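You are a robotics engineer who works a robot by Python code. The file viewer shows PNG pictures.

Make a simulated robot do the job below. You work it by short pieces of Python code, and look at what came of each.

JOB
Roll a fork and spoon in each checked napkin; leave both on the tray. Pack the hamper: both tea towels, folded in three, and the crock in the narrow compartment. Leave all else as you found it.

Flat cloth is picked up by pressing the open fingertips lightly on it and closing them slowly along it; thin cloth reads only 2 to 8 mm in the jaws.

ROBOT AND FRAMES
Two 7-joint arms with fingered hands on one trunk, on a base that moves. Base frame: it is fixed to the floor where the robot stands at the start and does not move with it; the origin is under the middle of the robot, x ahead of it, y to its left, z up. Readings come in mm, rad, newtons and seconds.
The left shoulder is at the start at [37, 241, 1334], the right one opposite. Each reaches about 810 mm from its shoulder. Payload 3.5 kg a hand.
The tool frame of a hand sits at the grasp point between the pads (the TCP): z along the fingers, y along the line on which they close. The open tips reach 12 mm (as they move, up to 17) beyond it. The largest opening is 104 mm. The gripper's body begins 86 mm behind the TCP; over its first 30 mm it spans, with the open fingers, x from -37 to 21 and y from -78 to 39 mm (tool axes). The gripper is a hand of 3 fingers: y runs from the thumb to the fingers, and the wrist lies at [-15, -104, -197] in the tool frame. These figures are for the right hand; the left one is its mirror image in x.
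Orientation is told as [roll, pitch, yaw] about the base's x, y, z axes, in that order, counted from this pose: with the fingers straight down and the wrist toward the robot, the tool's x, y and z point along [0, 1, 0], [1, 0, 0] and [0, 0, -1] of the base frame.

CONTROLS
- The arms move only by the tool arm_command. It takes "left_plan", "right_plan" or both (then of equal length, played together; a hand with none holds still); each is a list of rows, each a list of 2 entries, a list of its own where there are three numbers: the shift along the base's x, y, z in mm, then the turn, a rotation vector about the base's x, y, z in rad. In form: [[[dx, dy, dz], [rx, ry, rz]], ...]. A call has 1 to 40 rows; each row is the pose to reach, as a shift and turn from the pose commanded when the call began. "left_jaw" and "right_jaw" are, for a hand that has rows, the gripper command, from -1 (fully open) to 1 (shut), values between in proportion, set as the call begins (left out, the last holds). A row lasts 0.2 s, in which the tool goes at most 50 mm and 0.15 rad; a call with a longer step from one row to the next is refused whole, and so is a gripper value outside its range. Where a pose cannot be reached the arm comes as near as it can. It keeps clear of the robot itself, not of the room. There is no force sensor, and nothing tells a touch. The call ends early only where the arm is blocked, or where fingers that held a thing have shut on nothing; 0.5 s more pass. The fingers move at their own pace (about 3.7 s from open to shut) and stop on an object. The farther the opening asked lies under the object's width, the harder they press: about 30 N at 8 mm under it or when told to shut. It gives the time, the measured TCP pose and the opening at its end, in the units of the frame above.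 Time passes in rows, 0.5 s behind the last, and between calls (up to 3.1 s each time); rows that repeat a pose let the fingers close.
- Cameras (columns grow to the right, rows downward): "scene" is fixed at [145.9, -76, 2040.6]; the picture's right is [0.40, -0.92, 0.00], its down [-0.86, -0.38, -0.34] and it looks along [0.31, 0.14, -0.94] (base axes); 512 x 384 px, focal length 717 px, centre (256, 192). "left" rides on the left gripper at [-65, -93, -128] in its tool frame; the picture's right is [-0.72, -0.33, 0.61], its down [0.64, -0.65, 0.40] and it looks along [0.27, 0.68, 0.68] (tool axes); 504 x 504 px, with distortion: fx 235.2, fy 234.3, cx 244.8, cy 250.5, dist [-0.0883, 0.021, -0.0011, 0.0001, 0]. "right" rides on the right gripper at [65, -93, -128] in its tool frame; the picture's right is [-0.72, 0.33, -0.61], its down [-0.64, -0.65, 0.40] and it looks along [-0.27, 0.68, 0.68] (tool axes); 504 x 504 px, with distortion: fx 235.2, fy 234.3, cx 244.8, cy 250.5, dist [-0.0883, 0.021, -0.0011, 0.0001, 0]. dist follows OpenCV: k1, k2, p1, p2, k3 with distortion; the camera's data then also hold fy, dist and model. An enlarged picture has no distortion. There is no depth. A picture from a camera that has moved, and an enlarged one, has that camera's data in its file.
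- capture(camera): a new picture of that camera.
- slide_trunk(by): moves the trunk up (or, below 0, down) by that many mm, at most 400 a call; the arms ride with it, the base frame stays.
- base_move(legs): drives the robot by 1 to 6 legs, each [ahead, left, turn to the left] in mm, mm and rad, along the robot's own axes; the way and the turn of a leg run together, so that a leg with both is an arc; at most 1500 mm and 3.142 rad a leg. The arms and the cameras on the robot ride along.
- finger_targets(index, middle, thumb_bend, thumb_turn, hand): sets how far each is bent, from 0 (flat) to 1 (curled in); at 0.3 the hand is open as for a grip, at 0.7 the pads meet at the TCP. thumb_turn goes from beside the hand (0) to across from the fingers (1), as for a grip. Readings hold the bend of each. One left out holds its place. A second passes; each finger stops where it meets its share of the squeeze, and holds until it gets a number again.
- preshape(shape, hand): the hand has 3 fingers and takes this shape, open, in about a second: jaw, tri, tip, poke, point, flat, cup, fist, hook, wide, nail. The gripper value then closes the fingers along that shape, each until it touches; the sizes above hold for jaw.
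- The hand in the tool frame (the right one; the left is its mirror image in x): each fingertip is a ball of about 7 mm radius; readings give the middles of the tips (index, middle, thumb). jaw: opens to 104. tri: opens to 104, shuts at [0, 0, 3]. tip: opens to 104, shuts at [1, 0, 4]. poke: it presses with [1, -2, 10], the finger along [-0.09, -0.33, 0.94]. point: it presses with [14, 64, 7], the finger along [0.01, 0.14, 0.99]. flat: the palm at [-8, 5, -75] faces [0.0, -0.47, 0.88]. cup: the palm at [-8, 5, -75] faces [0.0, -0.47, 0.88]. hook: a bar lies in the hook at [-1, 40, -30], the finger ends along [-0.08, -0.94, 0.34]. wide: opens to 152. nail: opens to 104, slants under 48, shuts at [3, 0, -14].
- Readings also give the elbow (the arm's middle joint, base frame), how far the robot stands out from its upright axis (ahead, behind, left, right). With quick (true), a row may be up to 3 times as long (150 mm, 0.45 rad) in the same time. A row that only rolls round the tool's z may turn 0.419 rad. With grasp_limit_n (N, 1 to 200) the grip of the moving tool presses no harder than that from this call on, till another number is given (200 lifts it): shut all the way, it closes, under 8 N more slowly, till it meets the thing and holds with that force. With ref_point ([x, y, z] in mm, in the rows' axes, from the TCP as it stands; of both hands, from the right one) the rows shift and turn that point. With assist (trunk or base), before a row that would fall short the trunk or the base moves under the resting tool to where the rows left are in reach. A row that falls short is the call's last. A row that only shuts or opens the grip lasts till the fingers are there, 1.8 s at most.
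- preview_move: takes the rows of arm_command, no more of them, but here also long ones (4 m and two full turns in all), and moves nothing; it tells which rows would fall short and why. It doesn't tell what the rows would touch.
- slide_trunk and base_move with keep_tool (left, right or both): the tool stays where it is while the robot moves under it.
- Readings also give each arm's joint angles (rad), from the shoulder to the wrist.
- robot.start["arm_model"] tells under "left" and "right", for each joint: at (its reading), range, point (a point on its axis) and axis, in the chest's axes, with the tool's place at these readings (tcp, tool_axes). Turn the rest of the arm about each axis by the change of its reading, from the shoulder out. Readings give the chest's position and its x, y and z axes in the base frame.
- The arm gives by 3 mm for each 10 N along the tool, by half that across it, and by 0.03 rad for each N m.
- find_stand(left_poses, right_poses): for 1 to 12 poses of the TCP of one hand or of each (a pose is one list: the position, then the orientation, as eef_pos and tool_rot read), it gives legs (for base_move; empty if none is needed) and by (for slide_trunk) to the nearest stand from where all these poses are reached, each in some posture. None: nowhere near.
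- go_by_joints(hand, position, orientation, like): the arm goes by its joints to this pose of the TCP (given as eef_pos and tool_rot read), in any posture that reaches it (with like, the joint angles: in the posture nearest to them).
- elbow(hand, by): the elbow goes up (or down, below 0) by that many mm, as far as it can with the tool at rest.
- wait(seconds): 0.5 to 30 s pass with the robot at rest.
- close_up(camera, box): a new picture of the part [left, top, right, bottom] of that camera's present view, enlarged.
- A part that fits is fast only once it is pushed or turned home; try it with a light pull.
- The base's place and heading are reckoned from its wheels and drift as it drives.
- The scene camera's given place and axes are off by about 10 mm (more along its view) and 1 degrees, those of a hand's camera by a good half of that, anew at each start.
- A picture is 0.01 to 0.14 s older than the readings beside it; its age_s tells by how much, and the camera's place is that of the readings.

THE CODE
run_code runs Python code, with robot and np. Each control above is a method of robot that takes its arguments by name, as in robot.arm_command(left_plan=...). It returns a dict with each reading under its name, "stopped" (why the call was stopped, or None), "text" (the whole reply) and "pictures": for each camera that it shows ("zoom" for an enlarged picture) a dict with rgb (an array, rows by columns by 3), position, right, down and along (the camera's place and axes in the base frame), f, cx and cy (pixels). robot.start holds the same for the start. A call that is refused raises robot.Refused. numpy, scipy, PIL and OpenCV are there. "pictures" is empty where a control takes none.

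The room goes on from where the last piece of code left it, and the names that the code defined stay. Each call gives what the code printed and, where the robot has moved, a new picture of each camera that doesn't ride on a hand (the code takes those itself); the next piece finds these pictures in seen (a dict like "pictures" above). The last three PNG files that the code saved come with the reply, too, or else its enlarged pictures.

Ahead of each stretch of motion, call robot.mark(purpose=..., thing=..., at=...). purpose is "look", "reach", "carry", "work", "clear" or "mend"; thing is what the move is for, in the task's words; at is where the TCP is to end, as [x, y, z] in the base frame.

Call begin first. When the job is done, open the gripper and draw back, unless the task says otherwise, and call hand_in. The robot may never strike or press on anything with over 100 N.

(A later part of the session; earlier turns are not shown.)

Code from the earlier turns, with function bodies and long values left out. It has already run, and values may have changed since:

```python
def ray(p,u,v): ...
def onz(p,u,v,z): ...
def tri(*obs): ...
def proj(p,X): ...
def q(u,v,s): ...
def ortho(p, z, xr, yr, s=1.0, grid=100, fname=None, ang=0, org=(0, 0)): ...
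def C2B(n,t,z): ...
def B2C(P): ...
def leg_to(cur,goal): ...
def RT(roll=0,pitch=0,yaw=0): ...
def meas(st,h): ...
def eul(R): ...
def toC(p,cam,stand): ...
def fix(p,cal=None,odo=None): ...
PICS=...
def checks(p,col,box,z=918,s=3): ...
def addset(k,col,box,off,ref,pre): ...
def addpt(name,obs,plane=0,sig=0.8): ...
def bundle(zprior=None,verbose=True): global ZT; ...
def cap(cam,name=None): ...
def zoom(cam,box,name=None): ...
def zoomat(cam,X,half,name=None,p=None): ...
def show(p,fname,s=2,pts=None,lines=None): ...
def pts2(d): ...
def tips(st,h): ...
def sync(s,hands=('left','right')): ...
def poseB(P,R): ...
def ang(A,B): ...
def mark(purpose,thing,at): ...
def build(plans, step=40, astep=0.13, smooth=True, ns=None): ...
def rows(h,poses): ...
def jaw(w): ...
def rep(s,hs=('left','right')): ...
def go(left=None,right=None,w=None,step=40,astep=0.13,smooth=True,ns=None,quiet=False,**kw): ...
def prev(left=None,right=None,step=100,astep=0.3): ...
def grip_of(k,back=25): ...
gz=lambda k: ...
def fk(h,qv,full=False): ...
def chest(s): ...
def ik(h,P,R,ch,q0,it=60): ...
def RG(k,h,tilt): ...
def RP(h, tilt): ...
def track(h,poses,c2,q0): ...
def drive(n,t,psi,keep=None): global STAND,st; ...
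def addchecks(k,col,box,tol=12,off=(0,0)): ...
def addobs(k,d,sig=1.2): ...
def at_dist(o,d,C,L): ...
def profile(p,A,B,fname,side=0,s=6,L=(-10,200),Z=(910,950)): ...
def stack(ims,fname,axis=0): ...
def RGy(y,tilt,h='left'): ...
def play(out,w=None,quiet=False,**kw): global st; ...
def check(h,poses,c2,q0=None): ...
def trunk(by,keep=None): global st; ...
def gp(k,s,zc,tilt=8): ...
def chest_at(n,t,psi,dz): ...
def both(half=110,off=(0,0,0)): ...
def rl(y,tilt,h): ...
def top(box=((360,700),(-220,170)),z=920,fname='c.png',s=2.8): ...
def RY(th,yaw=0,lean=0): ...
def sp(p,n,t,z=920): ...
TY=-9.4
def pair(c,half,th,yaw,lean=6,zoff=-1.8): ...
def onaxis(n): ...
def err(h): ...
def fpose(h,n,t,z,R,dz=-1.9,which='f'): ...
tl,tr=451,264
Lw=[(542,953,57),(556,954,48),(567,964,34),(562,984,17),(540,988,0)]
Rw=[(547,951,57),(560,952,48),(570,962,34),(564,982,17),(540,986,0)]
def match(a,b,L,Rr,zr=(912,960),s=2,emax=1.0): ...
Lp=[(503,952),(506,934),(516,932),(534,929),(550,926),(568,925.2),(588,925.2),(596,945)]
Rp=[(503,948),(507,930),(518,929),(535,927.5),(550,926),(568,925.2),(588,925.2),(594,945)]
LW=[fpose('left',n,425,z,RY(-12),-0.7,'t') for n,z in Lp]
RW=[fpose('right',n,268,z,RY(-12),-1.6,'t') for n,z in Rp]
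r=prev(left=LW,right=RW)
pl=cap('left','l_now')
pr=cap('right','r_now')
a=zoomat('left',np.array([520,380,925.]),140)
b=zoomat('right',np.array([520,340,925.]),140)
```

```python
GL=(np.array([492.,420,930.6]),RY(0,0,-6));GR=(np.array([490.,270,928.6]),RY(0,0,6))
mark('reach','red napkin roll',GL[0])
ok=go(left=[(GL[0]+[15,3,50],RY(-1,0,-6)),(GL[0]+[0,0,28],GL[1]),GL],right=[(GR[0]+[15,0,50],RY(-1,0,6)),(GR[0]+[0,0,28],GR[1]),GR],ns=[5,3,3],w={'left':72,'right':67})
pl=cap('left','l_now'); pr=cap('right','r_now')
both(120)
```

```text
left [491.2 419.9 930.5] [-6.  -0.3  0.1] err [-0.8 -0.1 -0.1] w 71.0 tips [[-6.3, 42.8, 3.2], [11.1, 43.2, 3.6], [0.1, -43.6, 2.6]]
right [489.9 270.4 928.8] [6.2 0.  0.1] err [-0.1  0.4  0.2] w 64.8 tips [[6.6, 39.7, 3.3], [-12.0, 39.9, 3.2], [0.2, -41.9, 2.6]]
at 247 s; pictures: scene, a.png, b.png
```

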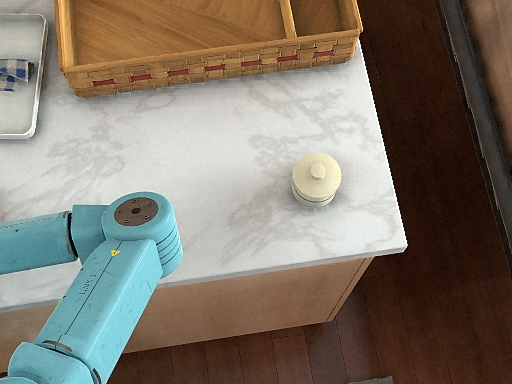

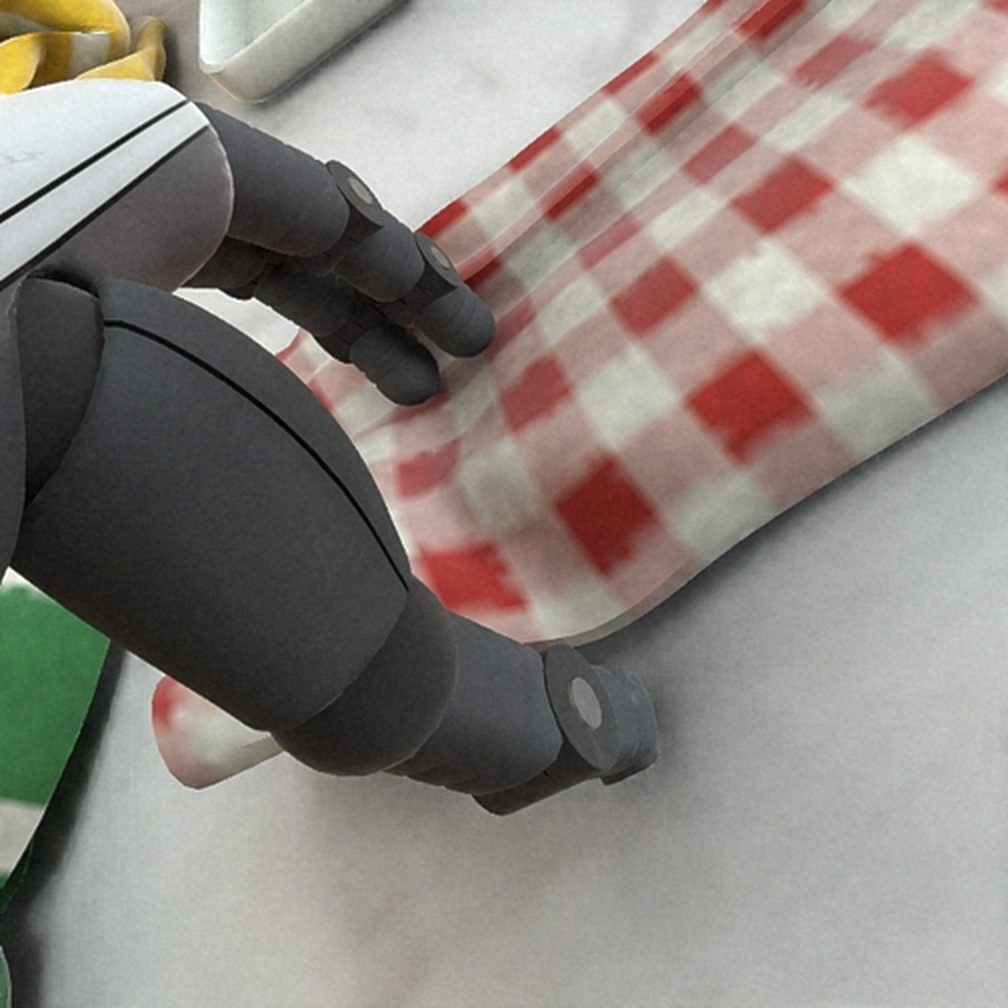

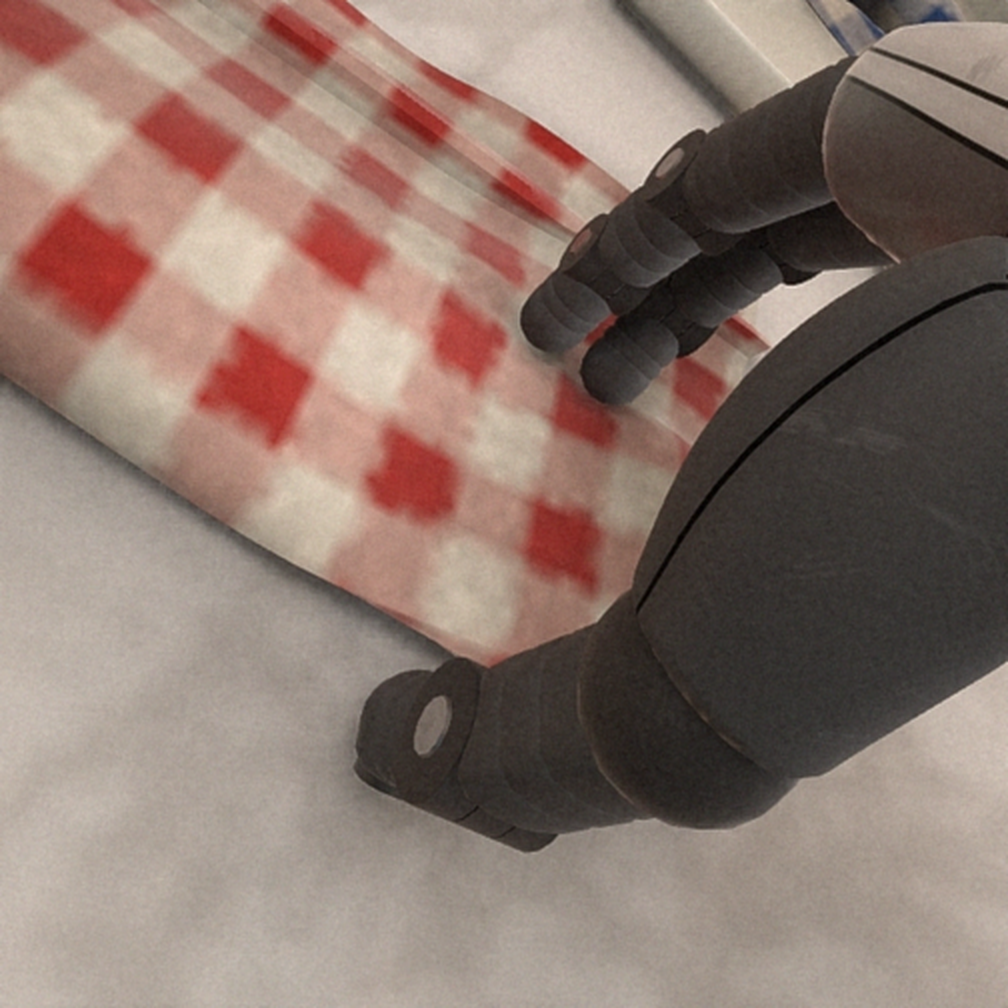

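```python
ok=go(left=[(GL[0]+[0,0,-.7],GL[1])],right=[(GR[0]+[0,0,-.7],GR[1])],w=0,ns=[13],grasp_limit_n=10)
both(130)
```

```text
left [491.2 420.3 931. ] [-6.  -0.2  0.2] err [-0.8  0.3  1.1] w 7.8 tips [[-6.5, 8.5, 4.4], [10.3, 3.9, 4.0], [-0.6, -21.4, 3.1]]
right [489.6 271.  933.4] [ 6.4 -0.1  0.1] err [-0.4  1.   5.5] w 0.0 tips [[5.9, 2.6, 3.3], [-11.2, 3.3, 4.5], [0.4, -14.7, 4.0]]
at 253 s; pictures: scene, a.png, b.png
```

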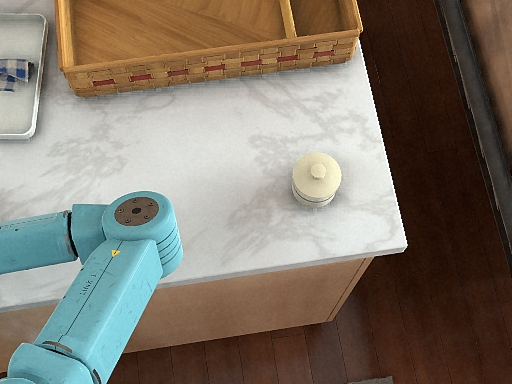

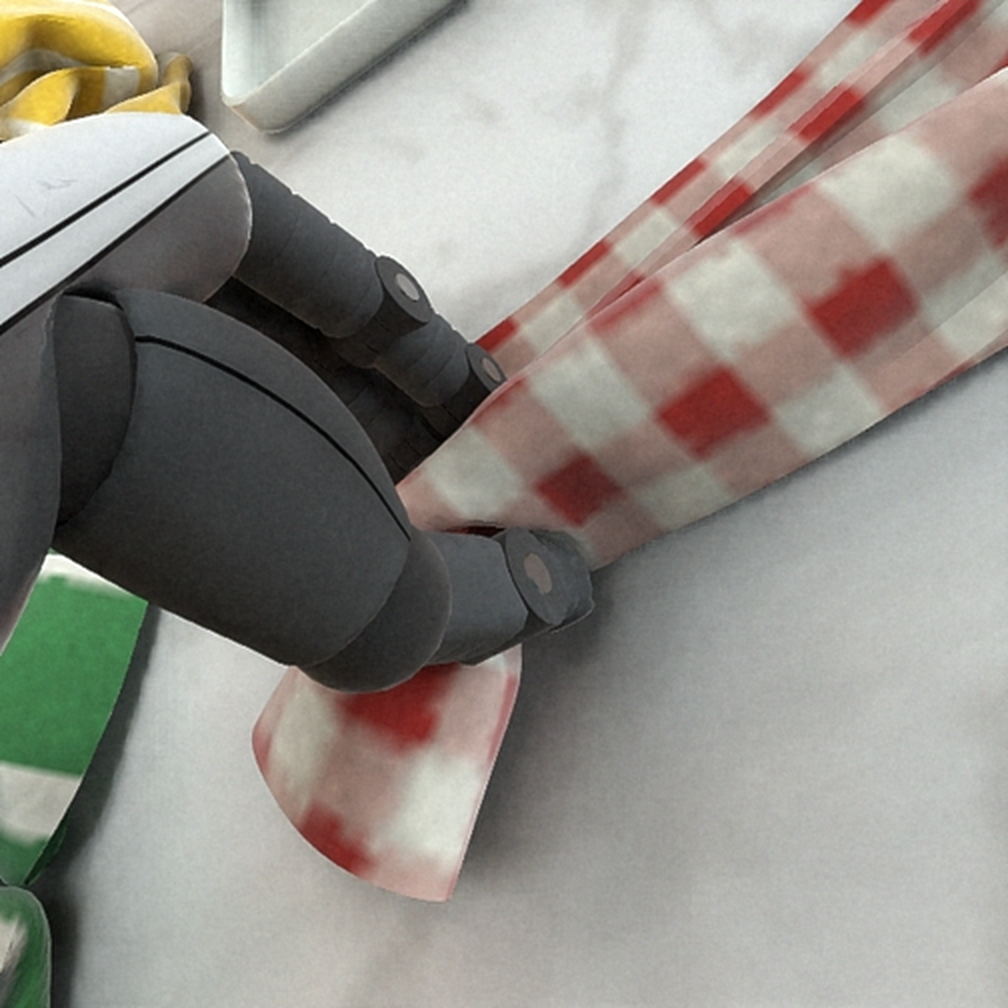

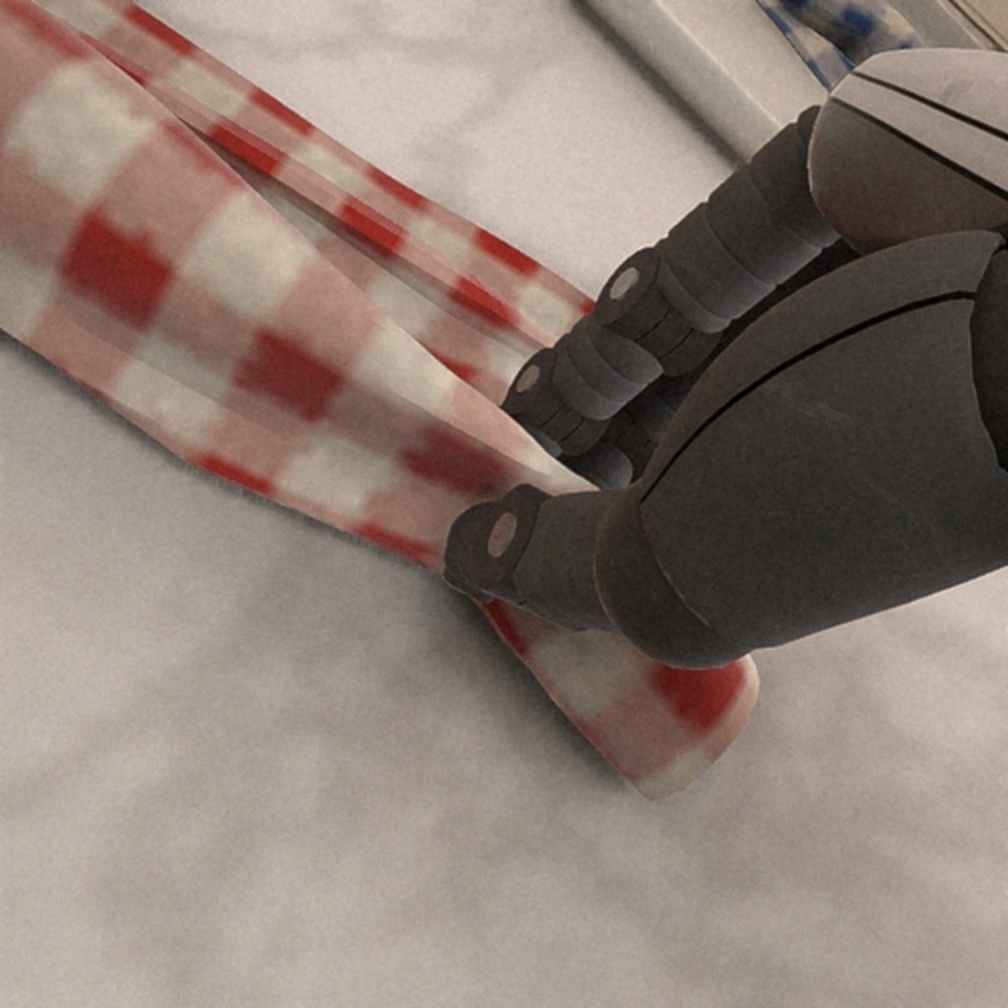

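```python
mark('carry','red napkin roll',[735,355,938])
ok=go(left=[(np.array([494,420,948.]),GL[1]),(np.array([505,420,985.]),GL[1])],right=[(np.array([493,270,951.]),GR[1]),(np.array([505,270,988.]),GR[1])],step=[7,14])
pl=cap('left','l_now'); pr=cap('right','r_now')
show(pl,'a.png');show(pr,'b.png')
```

```text
left [504.6 419.9 985.2] [-5.8  0.  -0.2] err [-0.4 -0.1  0.2] w 1.6 tips [[-4.8, 6.4, 3.5], [10.3, -1.1, 2.6], [-1.3, -11.6, 1.7]]
right [504.5 270.2 988.4] [6.2 0.1 0. ] err [-0.5  0.2  0.4] w 0.0 tips [[5.5, 0.6, 4.3], [-10.5, 1.3, 3.7], [-0.2, -12.7, 3.6]]
at 256 s; pictures: scene, a.png, b.png
```

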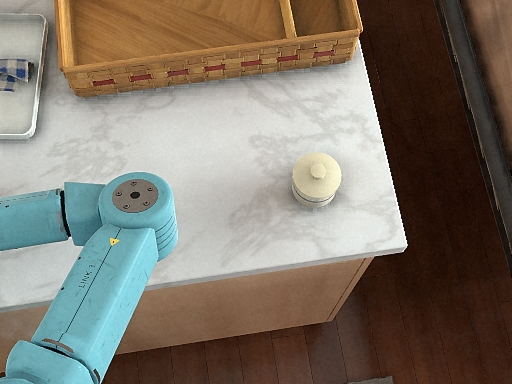

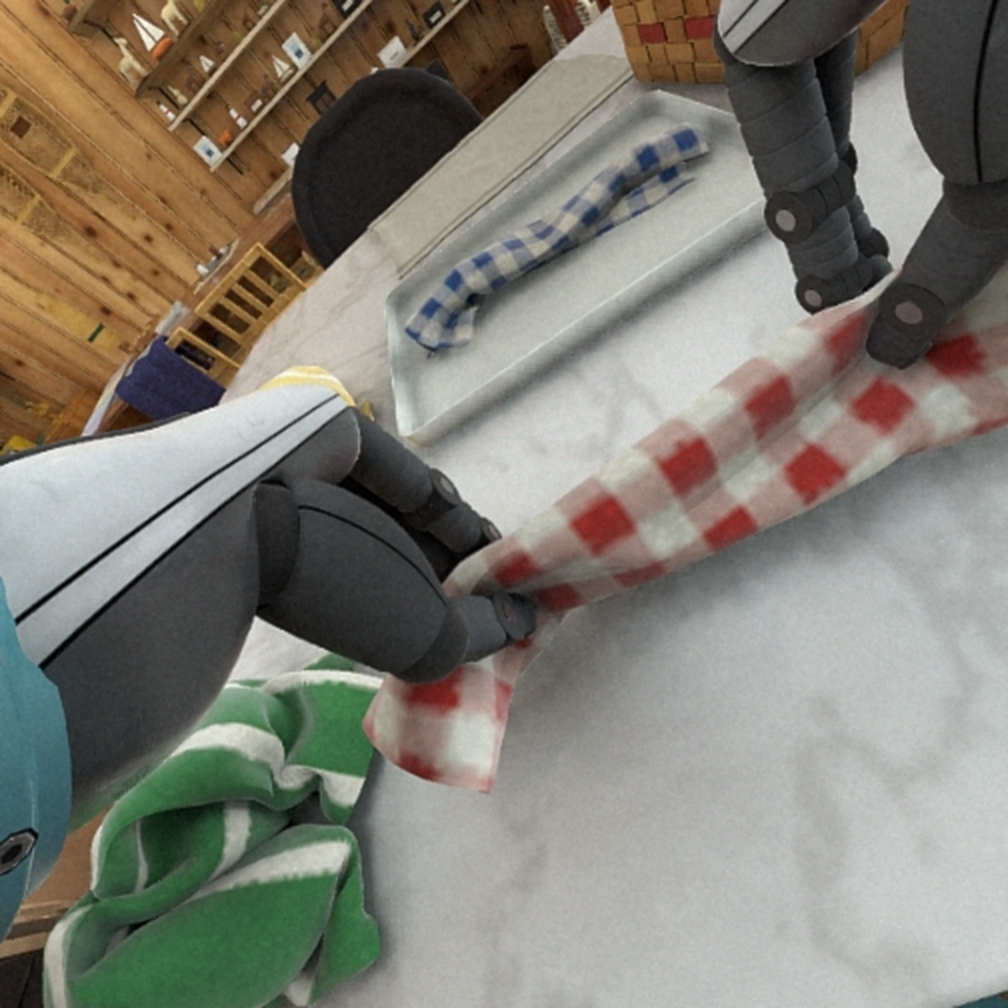

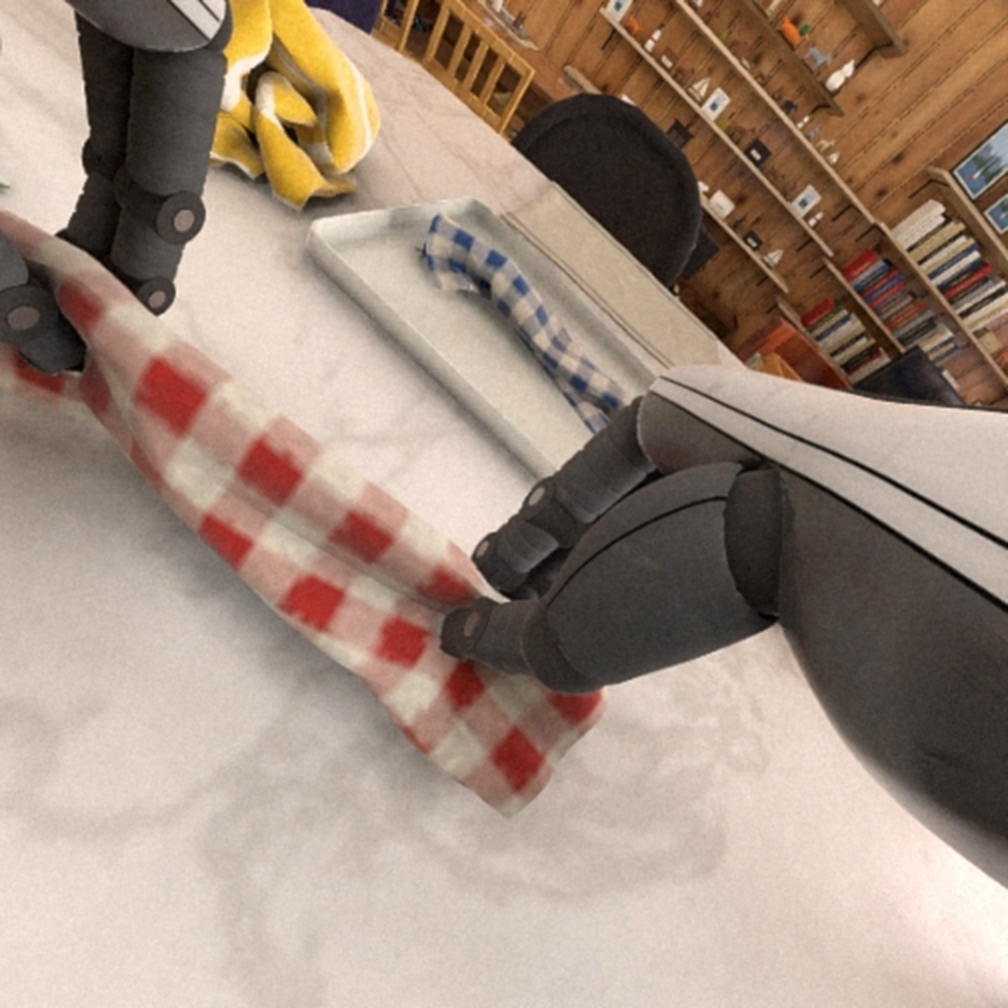

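```python
match(pl,pr,[(812,473),(882,408),(730,530),(600,520),(685,462),(770,403),(955,355)],[(312,600),(402,640),(228,538),(165,392),(268,470),(360,537),(465,683),(520,762)],zr=(912,1010),emax=0.9)
print(pl['position'],pr['position'])
a=zoomat('left',np.array([500,290,960.]),70); b=zoomat('right',np.array([500,270,950.]),70)
show(a,'a.png');show(b,'b.png')
p=cap('scene');c=zoom('scene',[0,180,120,270]);show(c,'c.png')
```

```text
0 0 [475.5 315.  979.8] [0.0, 0.0]
1 1 [481.9 284.2 975.5] [0.5, 0.5]
2 2 [475.7 344.4 981.3] [0.5, 0.5]
4 4 [ 487.3  344.5 1006.5] [0.7, 0.7]
5 5 [ 489.5  314.9 1001.8] [0.5, 0.5]
6 6 [482.  257.7 974.5] [0.2, 0.2]
[ 410.199  368.006 1123.612] [ 416.917  318.209 1116.55 ]
at 256 s; pictures: a.png, b.png, c.png
```

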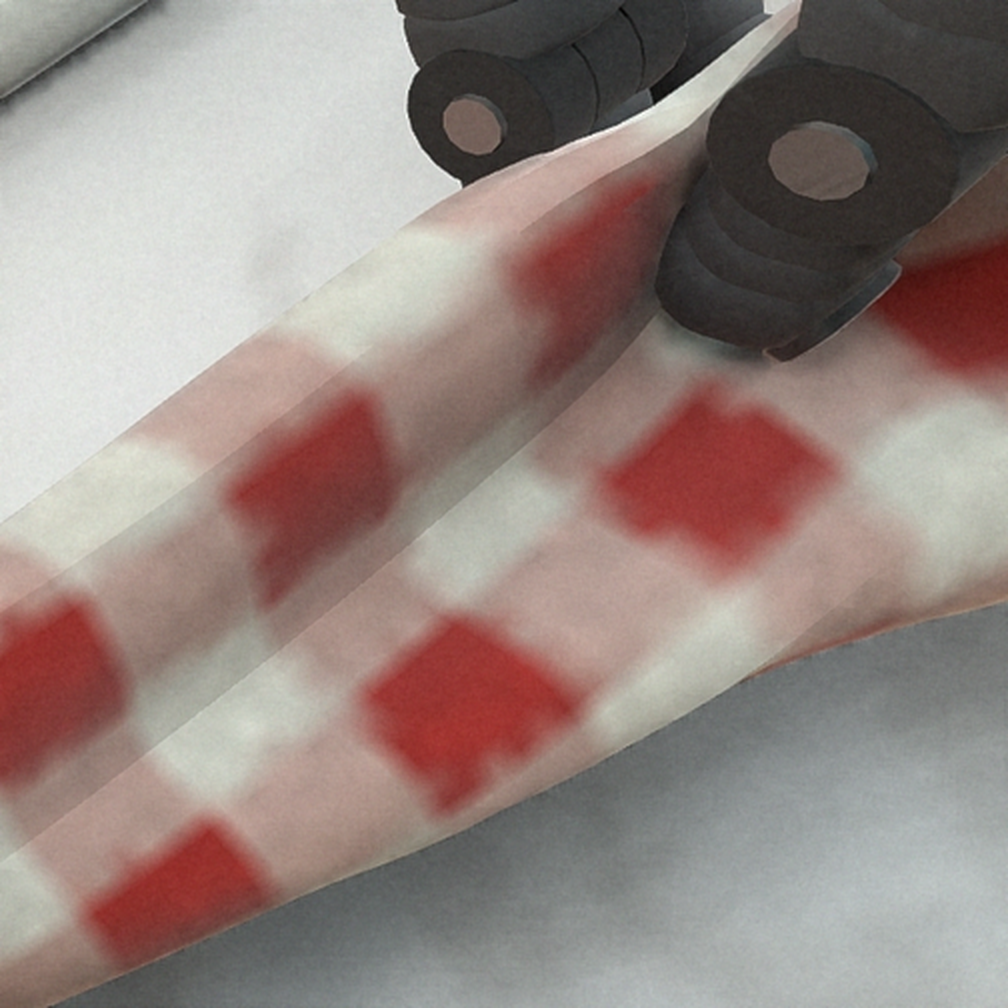

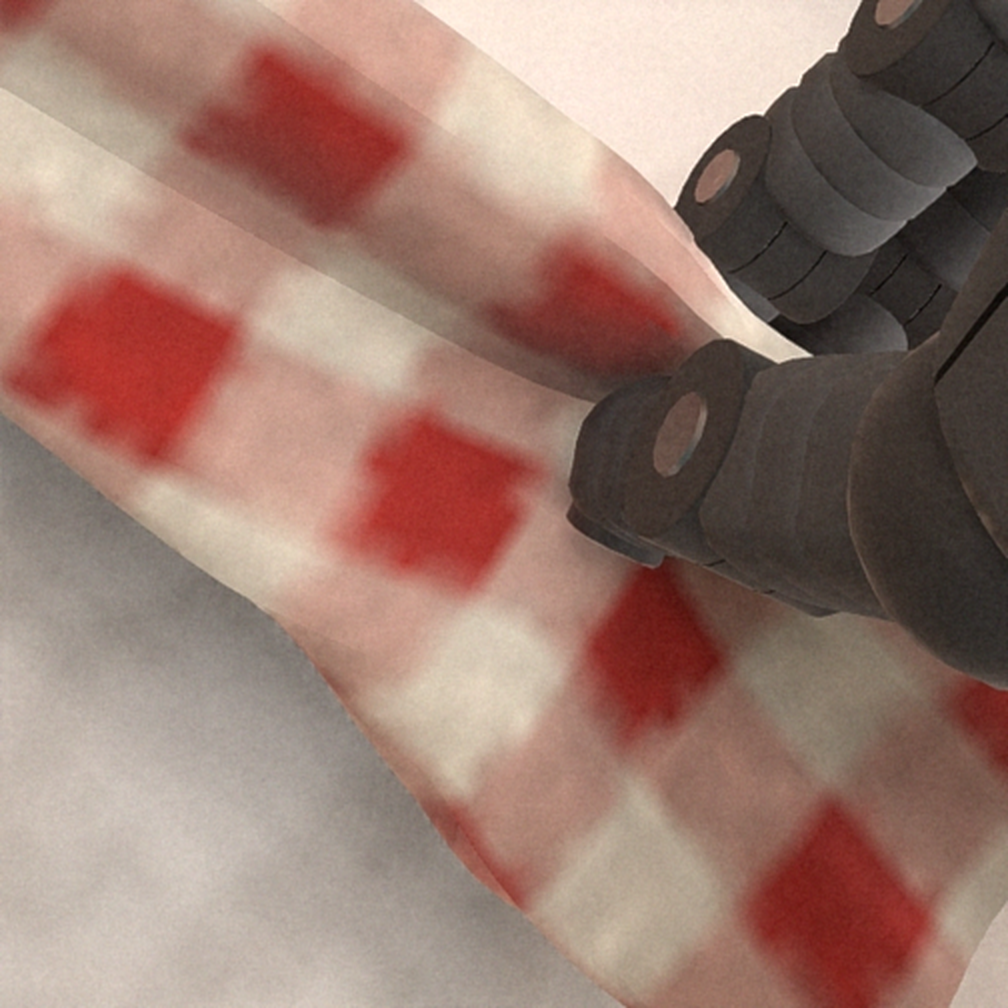

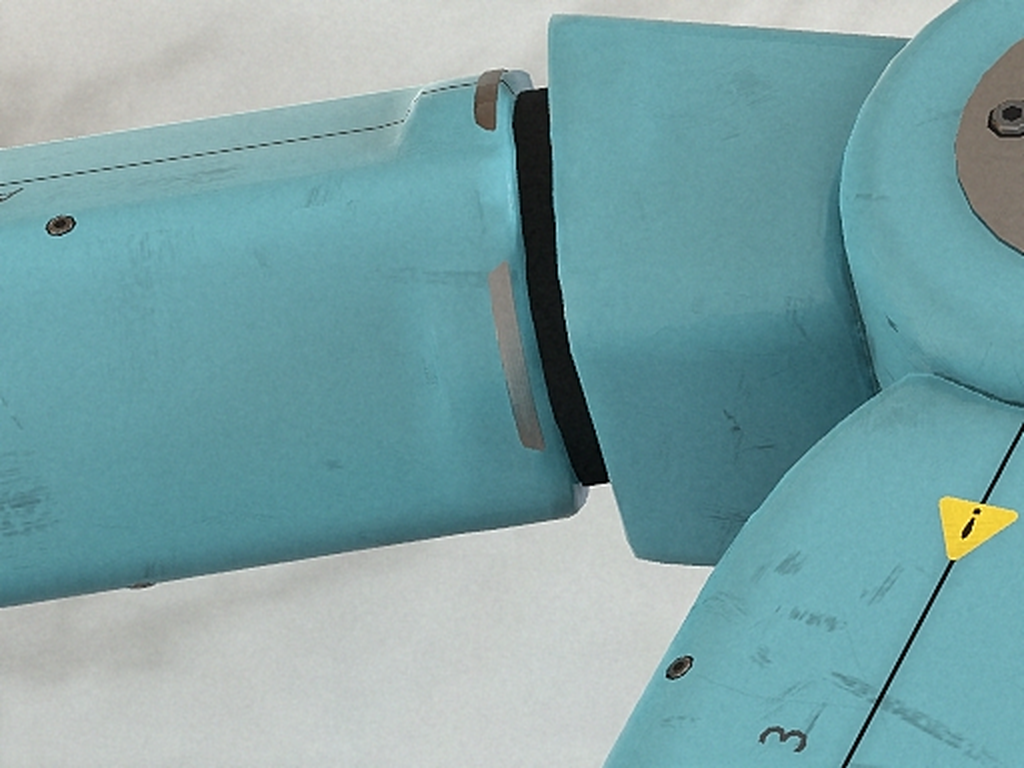

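```python
path=[((590,322,996),-2,-5,3),((668,onaxis(668)-10,993),-4,TY,3),((700,onaxis(700)-10,977),-5,TY,3),((717,onaxis(717)-10,956),-7,TY,2),((727,onaxis(727)-10,943),-8,TY,1),((730,onaxis(730)-10,937),-8,TY,0)]
W=[pair(c,75,th,yw,6,zo) for c,th,yw,zo in path]
r=prev(left=[w[0] for w in W],right=[w[1] for w in W])
if 'every row' in r['text']:
    ok=go(left=[w[0] for w in W],right=[w[1] for w in W],step=[24,22,15,10,8,5])
pl=cap('left','l_now'); pr=cap('right','r_now')
show(pl,'a.png');show(pr,'b.png')
```

```text
6 rows: every row is in reach
left fingertips at the last pose, as now bent (base frame): [[438.0, 696.0, 933.0], [425.0, 708.0, 933.0], [419.0, 693.0, 933.0]]
right fingertips at the last pose, as now bent (base frame): [[490.0, 570.0, 934.0], [496.0, 555.0, 932.0], [480.0, 559.0, 931.0]]
left [740.5 353.4 936.9] [-5.7 -7.9 -9.3] err [-0.8 -0.2 -0.1] w 0.8 tips [[-6.6, 5.4, 5.2], [10.1, -0.7, 2.6], [-1.3, -11.6, 1.7]]
right [718.4 205.4 937.3] [ 6.1 -7.9 -9.2] err [-0.4  0.1  0.3] w 0.0 tips [[5.5, 0.6, 4.3], [-10.5, 1.3, 3.7], [-0.2, -12.7, 3.6]]
at 261 s; pictures: scene, a.png, b.png
```

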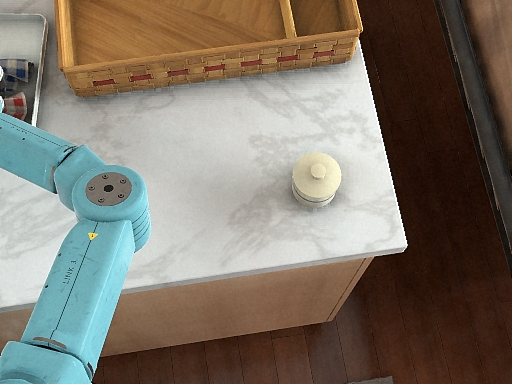

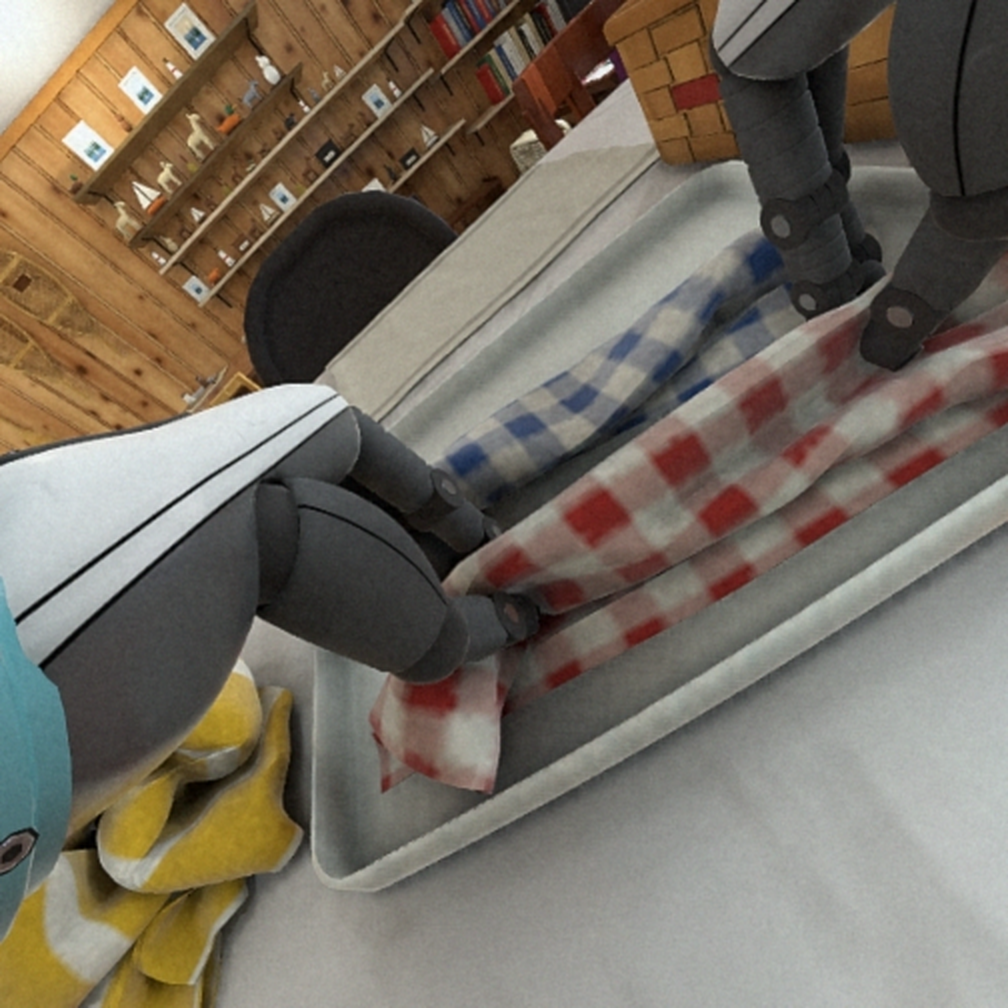

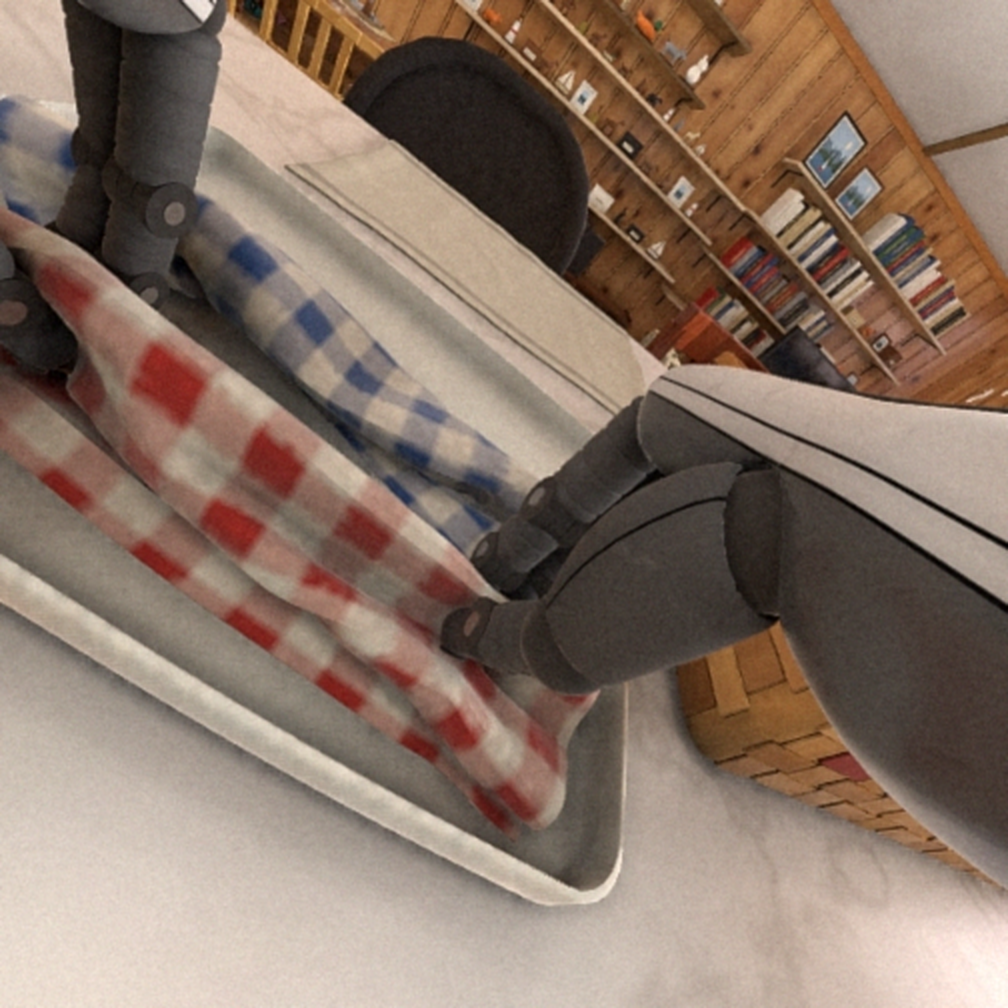

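```python
c=lambda n,z:(n,onaxis(n)-10,z)
W=[pair(c(726,937),75,-8,TY,6,0),pair(c(724,965),75,-7,TY,6,0),pair(c(700,1030),85,0,TY,3,0)]
mark('clear','red napkin roll',W[-1][0][0])
ok=go(left=[w[0] for w in W],right=[w[1] for w in W],step=[5,10,25],ns=[9,0,0],w=54)
pl=cap('left','l_now'); pr=cap('right','r_now')
a=zoomat('left',np.array([760,310,925.]),130); b=zoomat('right',np.array([760,280,925.]),130)
show(a,'a.png');show(b,'b.png')
stack([ortho(pl,928,(630,900),(100,470),1.8,grid=50),ortho(pr,928,(630,900),(100,470),1.8,grid=50)],'c.png',0)
```

```text
left [ 711.9  369.  1030. ] [-2.8 -0.2 -9.4] err [-1.   0.6  0. ] w 52.7 tips [[-6.2, 33.3, 3.3], [11.5, 33.7, 3.8], [0.2, -34.8, 3.8]]
right [ 686.4  199.7 1030.2] [ 3.2 -0.2 -9. ] err [-0.7 -0.7  0.2] w 53.5 tips [[5.3, 34.4, 3.8], [-10.9, 34.0, 4.6], [0.0, -35.0, 2.6]]
at 266 s; pictures: scene, a.png, b.png, c.png
```

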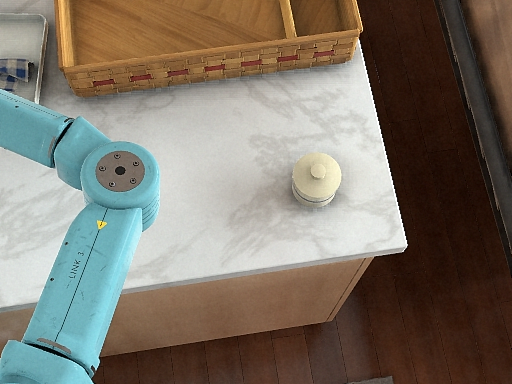

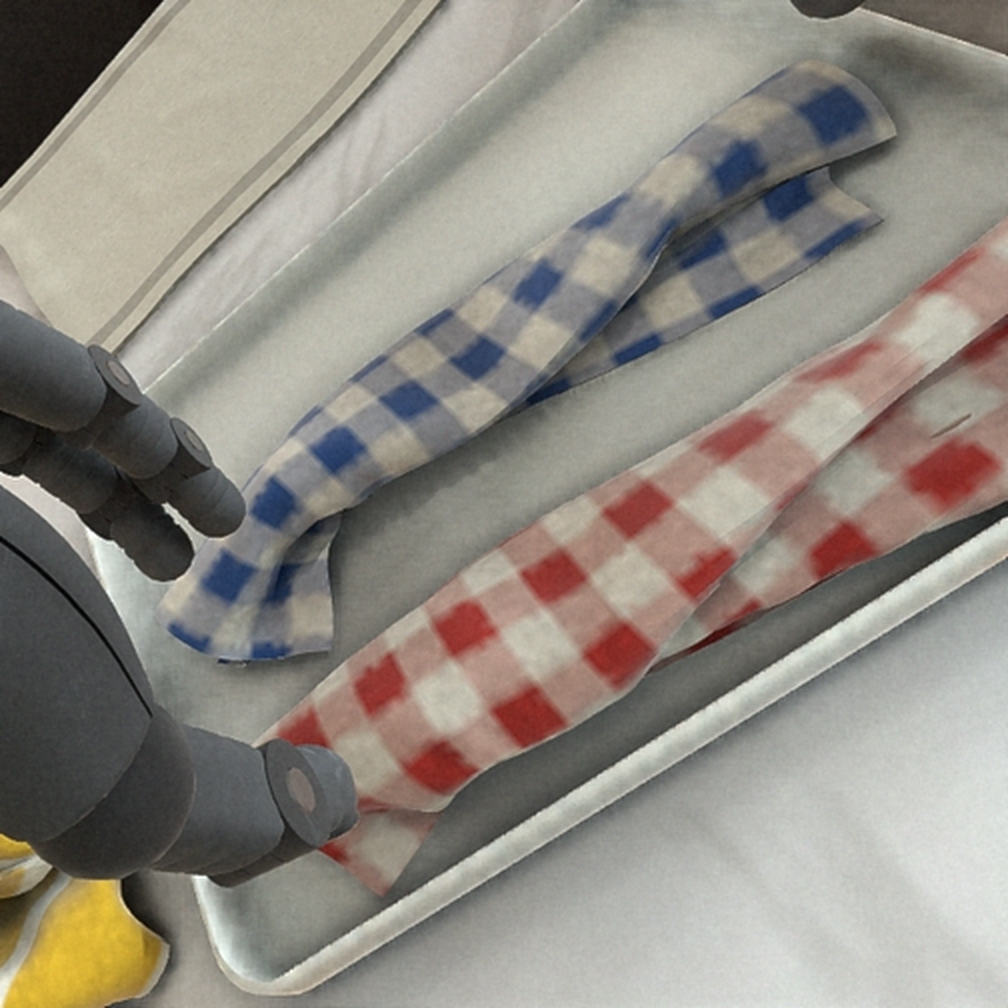

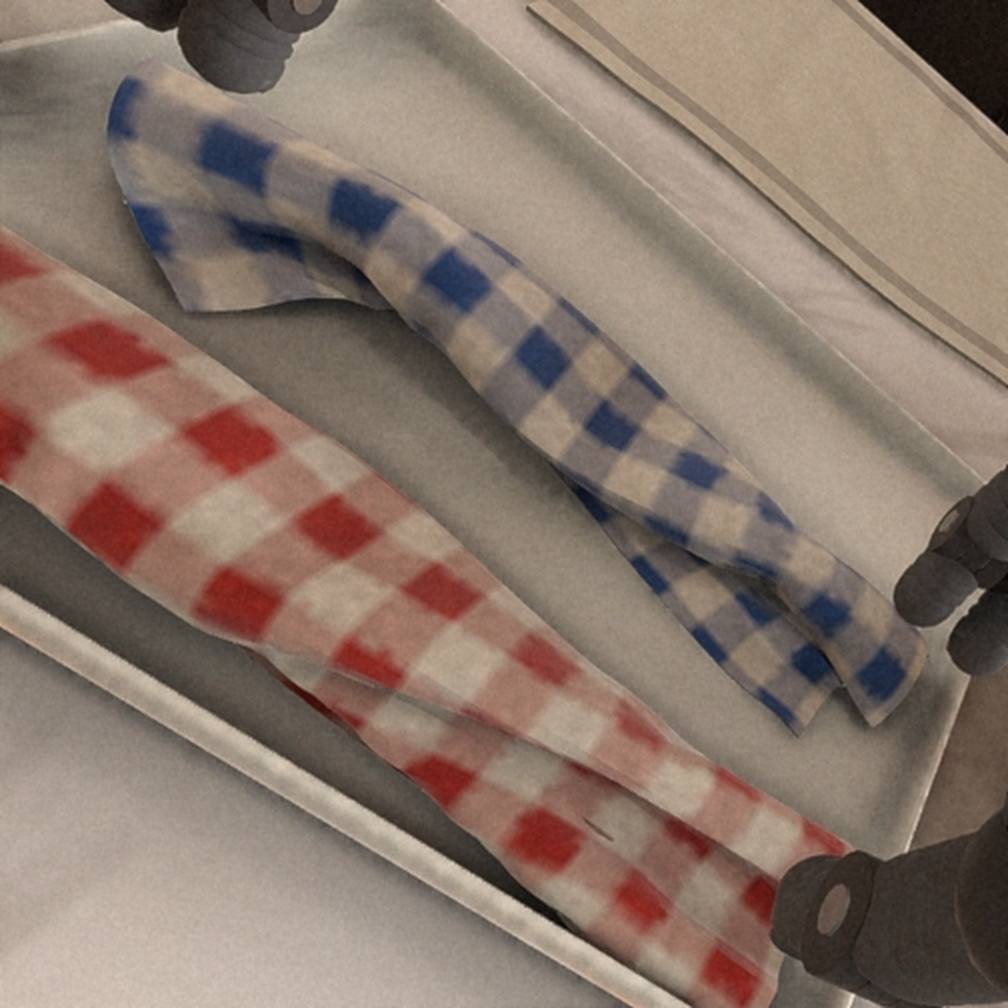

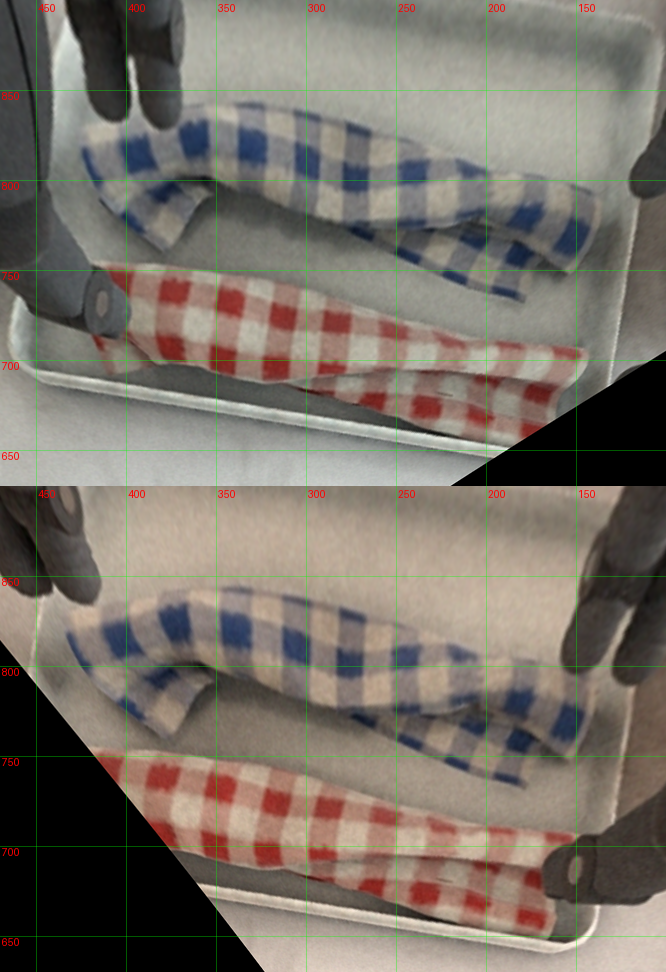

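```python
pl=cap('left','T0l'); pr=cap('right','T0r')
show(pl,'a.png');show(pr,'b.png')
print(pl['position'],pr['position'])
```

```text
[ 608.612  326.082 1165.376] [ 608.073  267.539 1155.483]
at 266 s; pictures: a.png, b.png
```

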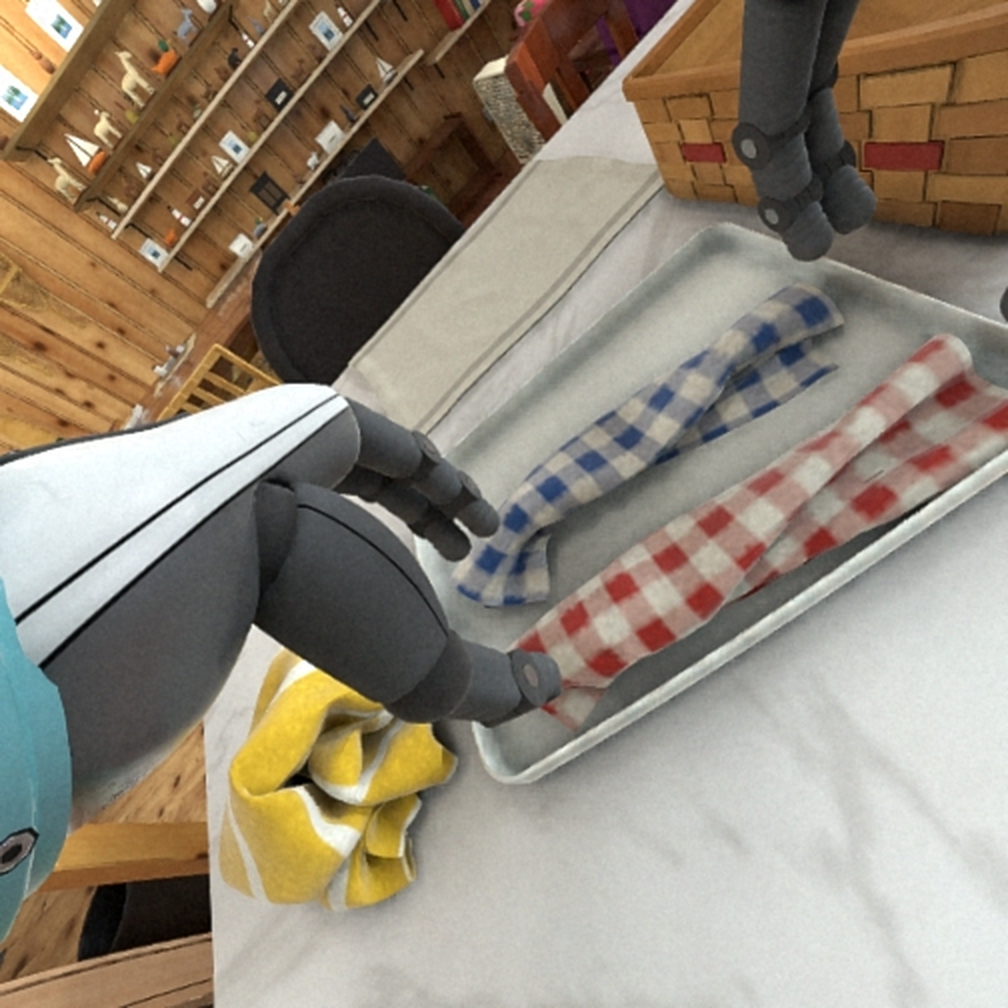

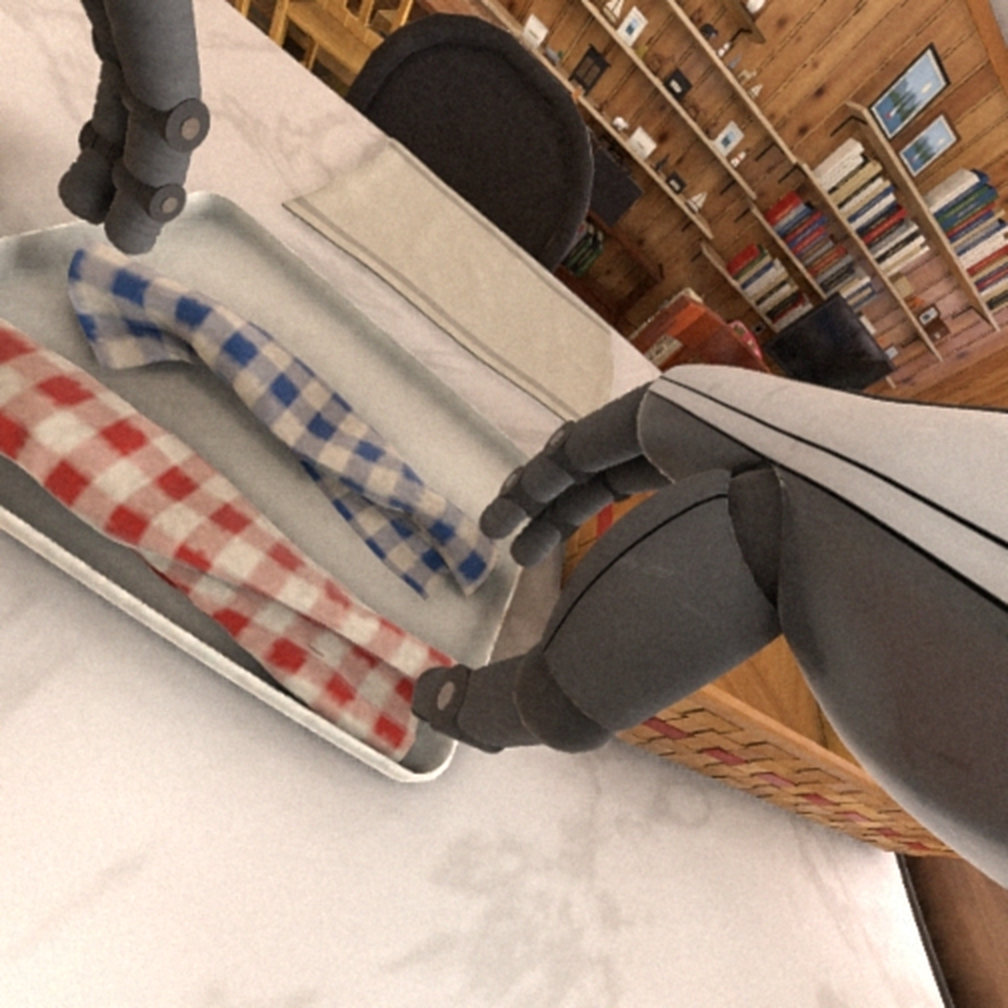

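```python
a=zoom('left',[95,315,245,465],'Y0');show(a,'a.png')
b=zoom('scene',[30,0,390,270],'H0');show(b,'b.png')
print(list(PICS.keys())[-12:])
```

```text
['R19', 'l_now', 'r_now', 'zl', 'zr', 'zl2', 'zr2', 'zr3', 'T0l', 'T0r', 'Y0', 'H0']
at 266 s; pictures: a.png, b.png
```

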